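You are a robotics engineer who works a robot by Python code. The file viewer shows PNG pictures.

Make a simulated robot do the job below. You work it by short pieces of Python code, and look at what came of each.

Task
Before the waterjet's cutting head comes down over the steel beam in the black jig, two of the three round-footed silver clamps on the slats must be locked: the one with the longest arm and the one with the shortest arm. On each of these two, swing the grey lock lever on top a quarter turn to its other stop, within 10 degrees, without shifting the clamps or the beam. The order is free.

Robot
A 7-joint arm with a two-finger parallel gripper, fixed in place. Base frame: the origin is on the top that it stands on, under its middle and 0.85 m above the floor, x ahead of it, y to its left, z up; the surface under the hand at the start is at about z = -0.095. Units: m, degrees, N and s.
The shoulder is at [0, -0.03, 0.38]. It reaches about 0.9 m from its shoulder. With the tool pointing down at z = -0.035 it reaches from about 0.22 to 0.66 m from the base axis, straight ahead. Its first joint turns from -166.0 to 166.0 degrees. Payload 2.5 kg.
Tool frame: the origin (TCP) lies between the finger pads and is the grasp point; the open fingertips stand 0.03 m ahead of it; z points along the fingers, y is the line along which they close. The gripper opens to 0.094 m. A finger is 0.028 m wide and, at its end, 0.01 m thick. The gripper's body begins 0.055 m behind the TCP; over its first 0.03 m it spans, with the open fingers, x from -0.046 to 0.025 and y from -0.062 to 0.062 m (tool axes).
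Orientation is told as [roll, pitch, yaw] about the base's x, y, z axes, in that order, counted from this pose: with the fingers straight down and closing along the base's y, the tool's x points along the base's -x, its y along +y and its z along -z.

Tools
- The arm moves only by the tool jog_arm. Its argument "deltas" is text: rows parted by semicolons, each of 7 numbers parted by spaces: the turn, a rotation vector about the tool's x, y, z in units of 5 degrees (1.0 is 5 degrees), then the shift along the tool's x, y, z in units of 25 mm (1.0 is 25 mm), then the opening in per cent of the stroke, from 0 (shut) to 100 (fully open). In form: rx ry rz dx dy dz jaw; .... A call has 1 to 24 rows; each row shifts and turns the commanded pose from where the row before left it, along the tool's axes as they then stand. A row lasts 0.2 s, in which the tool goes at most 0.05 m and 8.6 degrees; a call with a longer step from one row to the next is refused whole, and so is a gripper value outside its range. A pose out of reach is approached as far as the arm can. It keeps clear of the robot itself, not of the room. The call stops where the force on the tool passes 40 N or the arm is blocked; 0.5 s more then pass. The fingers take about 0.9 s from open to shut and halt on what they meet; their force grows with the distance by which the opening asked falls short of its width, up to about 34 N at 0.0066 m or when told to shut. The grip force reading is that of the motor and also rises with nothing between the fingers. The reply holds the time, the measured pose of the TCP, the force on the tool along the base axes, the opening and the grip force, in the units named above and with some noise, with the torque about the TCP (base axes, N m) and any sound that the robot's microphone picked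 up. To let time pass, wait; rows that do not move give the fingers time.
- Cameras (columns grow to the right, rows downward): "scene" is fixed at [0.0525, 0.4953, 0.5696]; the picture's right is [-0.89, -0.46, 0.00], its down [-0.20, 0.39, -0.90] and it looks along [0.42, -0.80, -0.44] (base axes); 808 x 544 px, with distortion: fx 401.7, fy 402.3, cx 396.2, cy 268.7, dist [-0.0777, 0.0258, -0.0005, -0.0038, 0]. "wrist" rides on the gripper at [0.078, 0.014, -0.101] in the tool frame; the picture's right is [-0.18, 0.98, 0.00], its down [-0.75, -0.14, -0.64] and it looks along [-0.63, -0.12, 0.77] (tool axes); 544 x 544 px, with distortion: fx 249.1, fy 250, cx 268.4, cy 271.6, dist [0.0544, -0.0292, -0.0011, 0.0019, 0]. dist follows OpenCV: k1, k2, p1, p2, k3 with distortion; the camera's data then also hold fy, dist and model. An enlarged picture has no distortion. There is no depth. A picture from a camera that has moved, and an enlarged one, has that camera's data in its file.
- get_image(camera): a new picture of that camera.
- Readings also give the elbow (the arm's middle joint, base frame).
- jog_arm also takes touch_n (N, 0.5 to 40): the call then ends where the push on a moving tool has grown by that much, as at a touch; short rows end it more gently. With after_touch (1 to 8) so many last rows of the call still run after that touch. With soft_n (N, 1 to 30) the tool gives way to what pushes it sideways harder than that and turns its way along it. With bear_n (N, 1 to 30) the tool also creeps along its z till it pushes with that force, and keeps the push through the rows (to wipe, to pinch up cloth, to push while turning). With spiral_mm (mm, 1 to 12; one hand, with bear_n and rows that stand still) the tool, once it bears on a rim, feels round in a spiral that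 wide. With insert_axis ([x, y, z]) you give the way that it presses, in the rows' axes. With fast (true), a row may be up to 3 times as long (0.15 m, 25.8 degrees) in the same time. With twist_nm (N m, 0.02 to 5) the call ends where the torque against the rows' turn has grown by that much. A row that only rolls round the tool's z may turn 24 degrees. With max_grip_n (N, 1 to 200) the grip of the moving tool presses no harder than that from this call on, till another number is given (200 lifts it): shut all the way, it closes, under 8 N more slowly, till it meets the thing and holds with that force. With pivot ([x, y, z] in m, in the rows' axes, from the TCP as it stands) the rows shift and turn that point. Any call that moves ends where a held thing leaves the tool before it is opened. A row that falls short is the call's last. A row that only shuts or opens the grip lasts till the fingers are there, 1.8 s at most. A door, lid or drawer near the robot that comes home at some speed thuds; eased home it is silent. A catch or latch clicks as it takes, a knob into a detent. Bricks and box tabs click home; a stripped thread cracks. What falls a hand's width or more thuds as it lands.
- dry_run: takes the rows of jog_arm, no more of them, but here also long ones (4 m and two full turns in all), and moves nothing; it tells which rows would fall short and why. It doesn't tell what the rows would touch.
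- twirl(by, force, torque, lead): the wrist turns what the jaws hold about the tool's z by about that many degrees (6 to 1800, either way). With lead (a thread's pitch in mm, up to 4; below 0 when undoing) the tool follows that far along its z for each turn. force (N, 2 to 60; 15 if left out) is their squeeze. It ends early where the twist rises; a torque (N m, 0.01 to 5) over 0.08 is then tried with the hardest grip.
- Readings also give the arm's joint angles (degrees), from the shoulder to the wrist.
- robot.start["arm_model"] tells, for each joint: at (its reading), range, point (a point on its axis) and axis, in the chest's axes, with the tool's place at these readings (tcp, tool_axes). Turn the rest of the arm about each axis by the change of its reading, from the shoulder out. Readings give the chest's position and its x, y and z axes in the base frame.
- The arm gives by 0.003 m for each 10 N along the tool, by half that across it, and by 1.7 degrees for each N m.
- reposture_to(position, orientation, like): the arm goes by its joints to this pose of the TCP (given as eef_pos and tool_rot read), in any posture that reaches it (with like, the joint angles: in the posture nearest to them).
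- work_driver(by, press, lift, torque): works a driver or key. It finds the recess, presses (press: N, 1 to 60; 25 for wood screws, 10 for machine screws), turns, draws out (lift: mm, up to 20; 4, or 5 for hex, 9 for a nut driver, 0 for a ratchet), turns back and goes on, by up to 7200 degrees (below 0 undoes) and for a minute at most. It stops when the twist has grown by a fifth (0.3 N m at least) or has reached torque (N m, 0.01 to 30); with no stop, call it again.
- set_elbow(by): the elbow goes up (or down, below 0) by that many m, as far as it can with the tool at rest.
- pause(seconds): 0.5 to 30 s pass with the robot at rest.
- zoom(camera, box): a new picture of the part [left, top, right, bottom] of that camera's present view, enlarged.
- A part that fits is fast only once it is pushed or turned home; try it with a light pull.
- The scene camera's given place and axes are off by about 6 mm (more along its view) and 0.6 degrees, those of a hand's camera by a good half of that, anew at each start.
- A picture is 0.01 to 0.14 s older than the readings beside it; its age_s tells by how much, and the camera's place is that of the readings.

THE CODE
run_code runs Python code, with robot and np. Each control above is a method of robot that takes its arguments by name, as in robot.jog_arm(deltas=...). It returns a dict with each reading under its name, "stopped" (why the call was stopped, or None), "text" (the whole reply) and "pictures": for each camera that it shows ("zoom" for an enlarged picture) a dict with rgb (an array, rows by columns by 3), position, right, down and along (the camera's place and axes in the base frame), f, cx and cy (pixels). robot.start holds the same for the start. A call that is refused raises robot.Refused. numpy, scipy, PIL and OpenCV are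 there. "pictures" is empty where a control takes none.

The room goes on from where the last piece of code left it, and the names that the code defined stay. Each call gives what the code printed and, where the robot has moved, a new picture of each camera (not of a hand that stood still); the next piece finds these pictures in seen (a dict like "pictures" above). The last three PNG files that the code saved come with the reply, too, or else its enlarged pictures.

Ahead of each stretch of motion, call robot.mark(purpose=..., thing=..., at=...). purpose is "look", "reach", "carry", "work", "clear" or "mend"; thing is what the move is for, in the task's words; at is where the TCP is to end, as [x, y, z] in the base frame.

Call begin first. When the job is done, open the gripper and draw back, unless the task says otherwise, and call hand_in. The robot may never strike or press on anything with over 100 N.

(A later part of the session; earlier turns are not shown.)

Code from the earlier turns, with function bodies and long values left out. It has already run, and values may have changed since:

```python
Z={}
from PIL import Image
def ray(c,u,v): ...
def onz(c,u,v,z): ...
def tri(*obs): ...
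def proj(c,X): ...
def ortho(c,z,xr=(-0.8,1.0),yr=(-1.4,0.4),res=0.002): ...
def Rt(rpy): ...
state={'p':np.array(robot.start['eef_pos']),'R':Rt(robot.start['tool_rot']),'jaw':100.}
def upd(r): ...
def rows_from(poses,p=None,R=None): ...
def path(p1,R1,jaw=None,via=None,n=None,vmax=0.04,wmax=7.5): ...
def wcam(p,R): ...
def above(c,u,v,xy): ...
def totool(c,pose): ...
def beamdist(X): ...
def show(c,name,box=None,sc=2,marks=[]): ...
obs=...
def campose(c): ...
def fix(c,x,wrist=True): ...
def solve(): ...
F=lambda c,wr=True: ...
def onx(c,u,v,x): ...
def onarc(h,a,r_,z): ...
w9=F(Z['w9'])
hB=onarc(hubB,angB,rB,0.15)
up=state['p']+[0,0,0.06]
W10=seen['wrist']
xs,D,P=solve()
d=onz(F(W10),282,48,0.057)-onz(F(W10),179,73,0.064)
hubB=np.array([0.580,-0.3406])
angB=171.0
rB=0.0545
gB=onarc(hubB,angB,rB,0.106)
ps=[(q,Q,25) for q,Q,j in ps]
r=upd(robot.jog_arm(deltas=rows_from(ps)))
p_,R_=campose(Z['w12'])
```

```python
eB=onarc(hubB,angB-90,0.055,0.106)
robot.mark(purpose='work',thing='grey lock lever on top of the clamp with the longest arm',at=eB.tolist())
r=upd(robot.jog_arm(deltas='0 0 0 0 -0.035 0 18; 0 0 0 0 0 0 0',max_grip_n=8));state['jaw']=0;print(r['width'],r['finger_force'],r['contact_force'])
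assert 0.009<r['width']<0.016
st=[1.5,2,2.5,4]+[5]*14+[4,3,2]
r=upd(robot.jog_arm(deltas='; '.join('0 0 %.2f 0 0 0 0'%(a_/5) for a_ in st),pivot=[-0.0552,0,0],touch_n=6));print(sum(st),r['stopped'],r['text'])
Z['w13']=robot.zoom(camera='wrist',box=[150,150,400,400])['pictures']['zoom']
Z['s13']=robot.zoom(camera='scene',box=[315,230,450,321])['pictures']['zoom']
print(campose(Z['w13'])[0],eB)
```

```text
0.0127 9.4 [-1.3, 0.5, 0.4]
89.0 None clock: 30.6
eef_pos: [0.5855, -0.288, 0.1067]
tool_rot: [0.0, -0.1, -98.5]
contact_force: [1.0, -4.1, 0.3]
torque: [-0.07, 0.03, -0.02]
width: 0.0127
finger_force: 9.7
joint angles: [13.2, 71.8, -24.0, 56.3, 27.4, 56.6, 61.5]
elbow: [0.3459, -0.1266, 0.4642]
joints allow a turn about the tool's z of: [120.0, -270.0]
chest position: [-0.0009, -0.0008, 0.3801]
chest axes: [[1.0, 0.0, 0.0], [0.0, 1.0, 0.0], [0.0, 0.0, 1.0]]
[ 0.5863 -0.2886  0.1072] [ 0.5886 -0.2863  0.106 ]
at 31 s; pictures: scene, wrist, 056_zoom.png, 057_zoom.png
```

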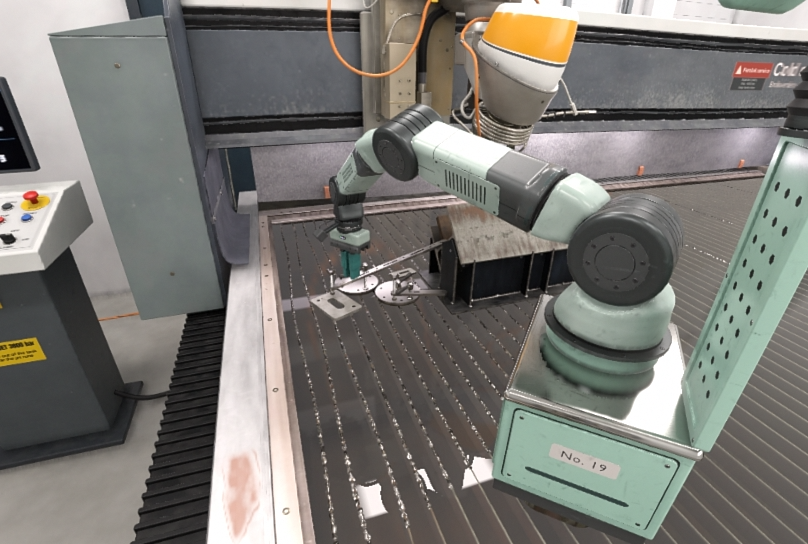

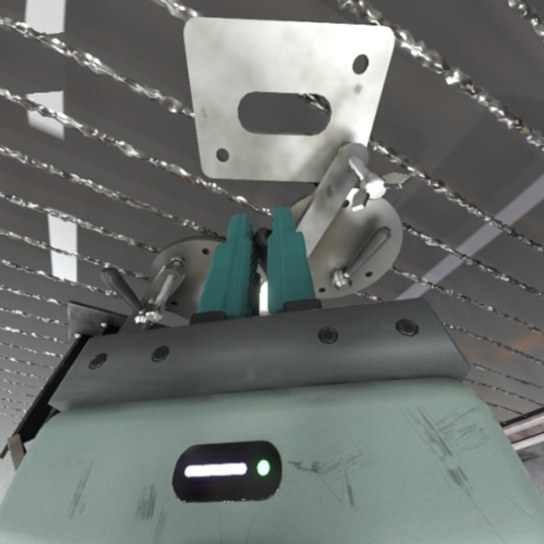

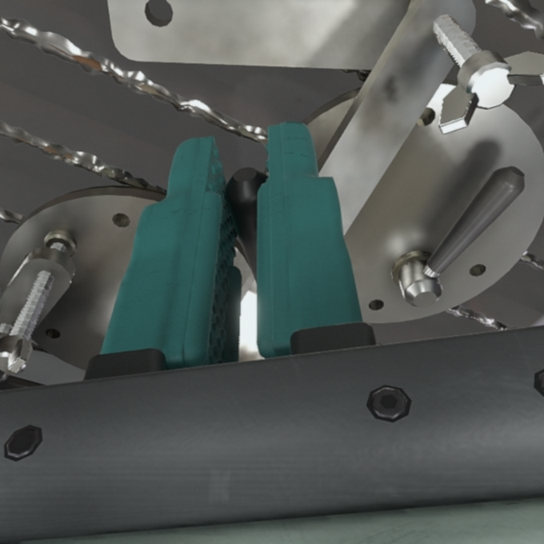

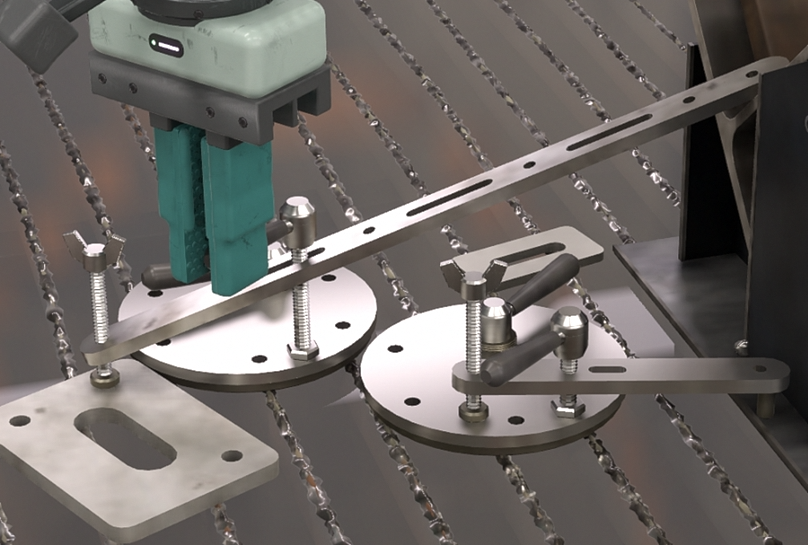

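```python
r=upd(robot.jog_arm(deltas='; '.join(['0 0 0.16 0 0 0 0']*6),pivot=[-0.0545,0,0],touch_n=3));print(r['stopped'],r['text'])
Z['s14']=robot.zoom(camera='scene',box=[315,230,450,321])['pictures']['zoom']
d=state['p'][:2]-hubB;print(np.degrees(np.arctan2(d[1],d[0])))
```

```text
stopped in row 3: the force on the tool changed by as much as was asked; the commanded pose now lies on the row's line, as far along as the tool got clock: 31.8
eef_pos: [0.587, -0.2881, 0.107]
tool_rot: [-0.1, -0.2, -99.9]
contact_force: [-0.3, -0.7, 0.1]
torque: [-0.01, 0.05, -0.03]
width: 0.0127
finger_force: 9.5
joint angles: [13.1, 72.1, -24.3, 55.7, 27.5, 57.1, 62.9]
elbow: [0.3467, -0.1269, 0.4605]
joints allow a turn about the tool's z of: [120.0, -270.0]
chest position: [-0.0009, -0.0008, 0.3801]
chest axes: [[1.0, 0.0, 0.0], [0.0, 1.0, 0.0], [0.0, 0.0, 1.0]]
stopped in row 3: the force on the tool changed by as much as was asked; the commanded pose now lies on the row's line, as far along as the tool got
82.40535663140855
at 32 s; pictures: scene, wrist, 060_zoom.png
```

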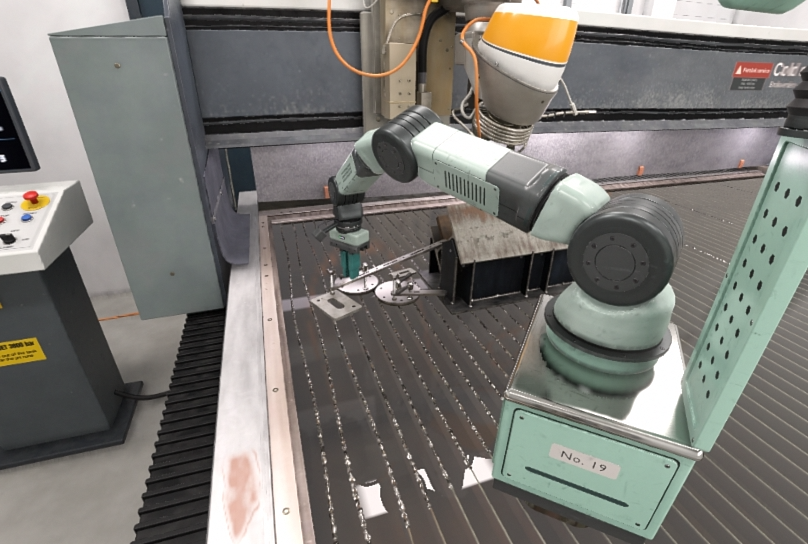

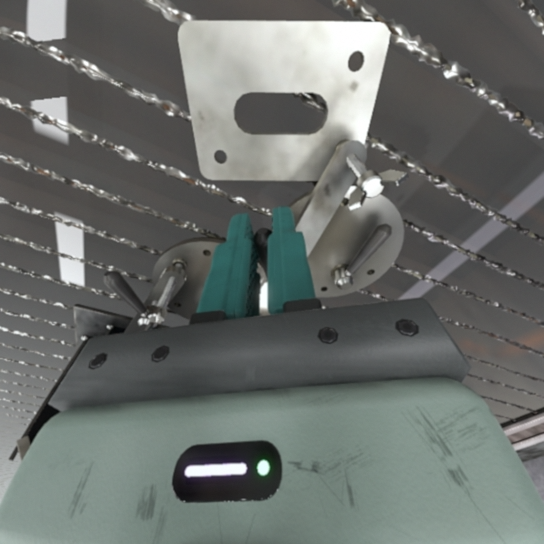

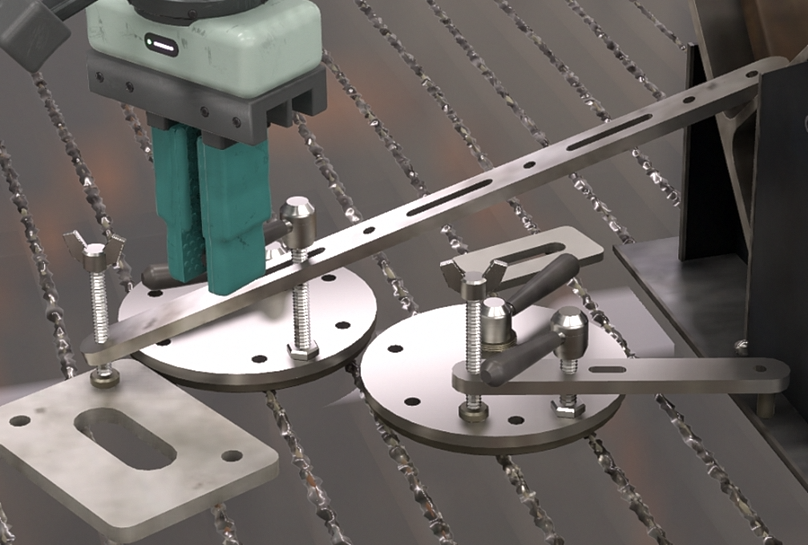

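```python
pE=[0.55,-0.265,0.24]
robot.mark(purpose='clear',thing='grey lock lever on top of the clamp with the longest arm',at=pE)
state['jaw']=28
ps=path(pE,state['R'],via=[state['p']+[0,0,0.09]],vmax=0.035)
ps=[(state['p'],state['R'],28)]+[(q,Q,28 if q[2]<0.135 else 100) for q,Q,j in ps]
r=upd(robot.jog_arm(deltas=rows_from(ps)));print(r['stopped'],r['text'])
Z['w15']=robot.zoom(camera='wrist',box=[130,130,390,390])['pictures']['zoom']
Z['s15']=robot.zoom(camera='scene',box=[315,230,450,321])['pictures']['zoom']
for k,a_ in(('A',170.3),('B',171.0)):
    T=onarc(P[k+'hub'],a_-90,0.0612,P[k+'tip'][2])
    print(k,'expected hub, tip: wrist',proj(F(Z['w15']),P[k+'hub']),proj(F(Z['w15']),T),'scene',proj(F(Z['s15'],False),T))
Image.fromarray(Z['w15']['rgb']).save('e1.png');Image.fromarray(Z['s15']['rgb']).save('e2.png')
Image.fromarray(np.clip(3*np.abs(Z['s15']['rgb'].astype(int)-Z['s2']['rgb']),0,255).astype(np.uint8)).save('diff.png')
```

```text
None clock: 34.3
eef_pos: [0.549, -0.2629, 0.24]
tool_rot: [0.0, -0.2, -99.9]
contact_force: [0.4, 0.4, -0.7]
torque: [-0.01, -0.01, -0.01]
width: 0.0942
finger_force: 0.0
joint angles: [8.3, 52.6, -26.9, 72.5, 24.2, 60.4, 61.9]
elbow: [0.3033, -0.0909, 0.576]
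joints allow a turn about the tool's z of: [130.0, -280.0]
chest position: [-0.0009, -0.0008, 0.3801]
chest axes: [[1.0, 0.0, 0.0], [0.0, 1.0, 0.0], [0.0, 0.0, 1.0]]
A expected hub, tip: wrist [181.7587 250.9896] [150.1406 159.728 ] scene [486.5098 378.4976]
B expected hub, tip: wrist [388.7304 196.6959] [376.6667  77.1407] scene [206.6406 262.0658]
at 34 s; pictures: scene, wrist, e1.png, e2.png, diff.png
```

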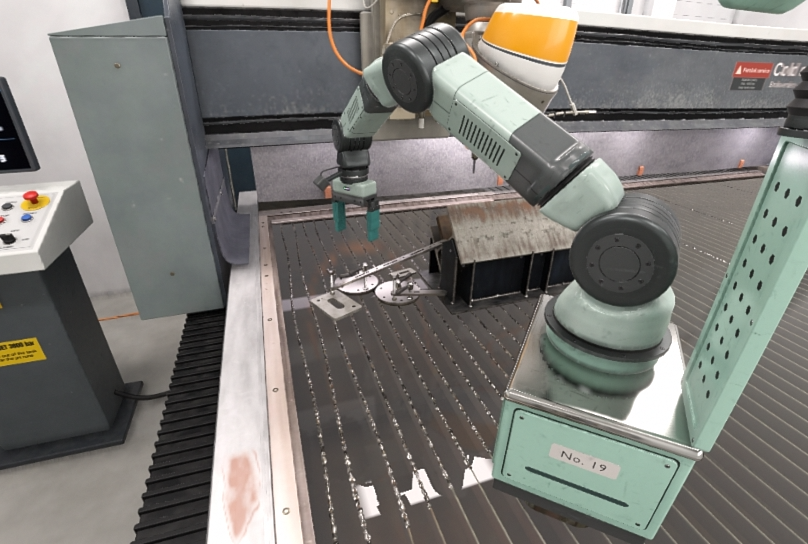

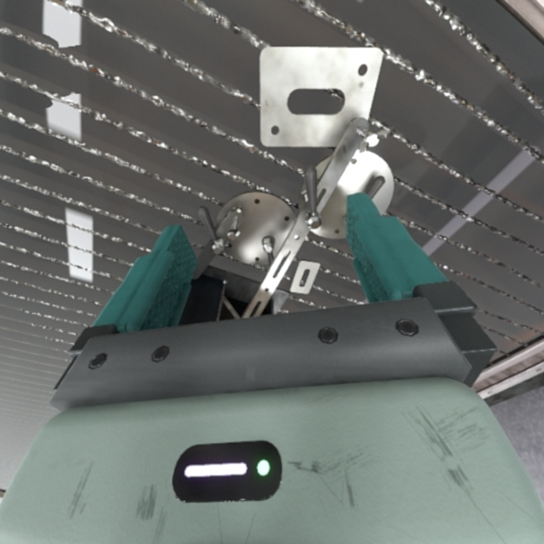

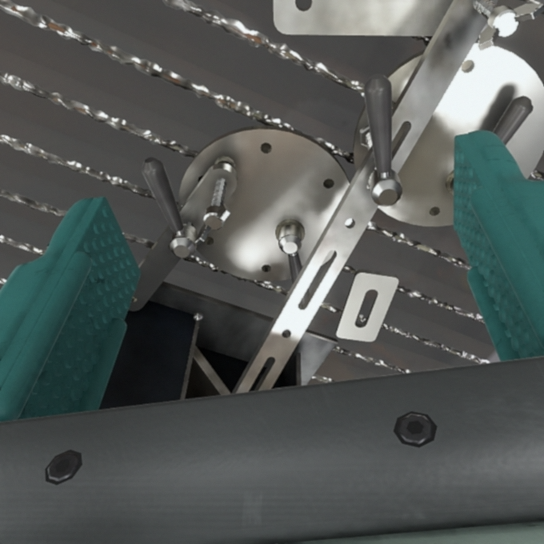

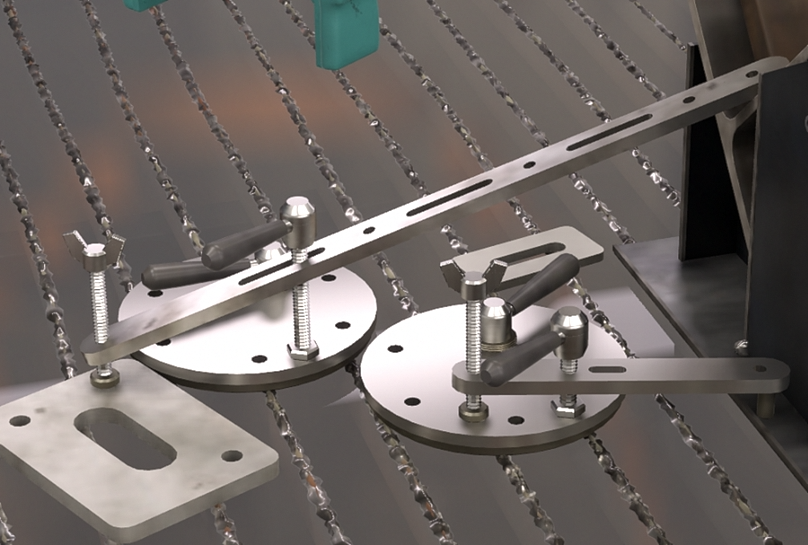

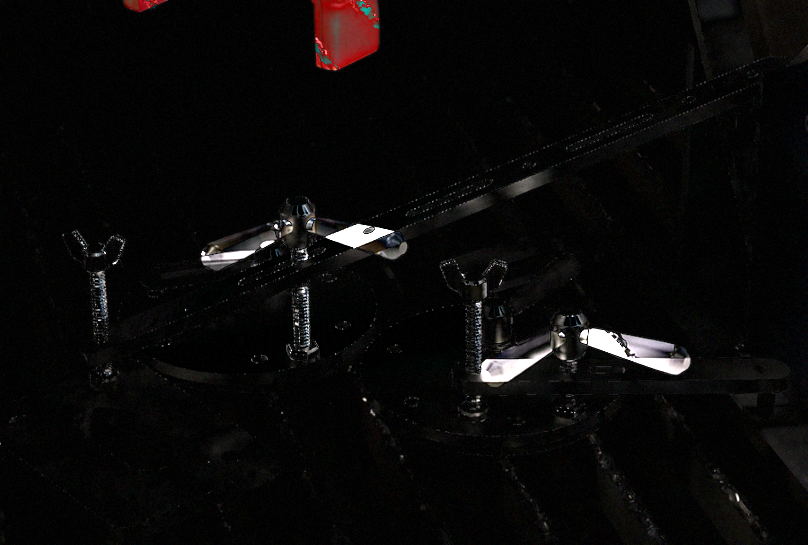

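Request:
hand_in()

```text
Handed in.
```

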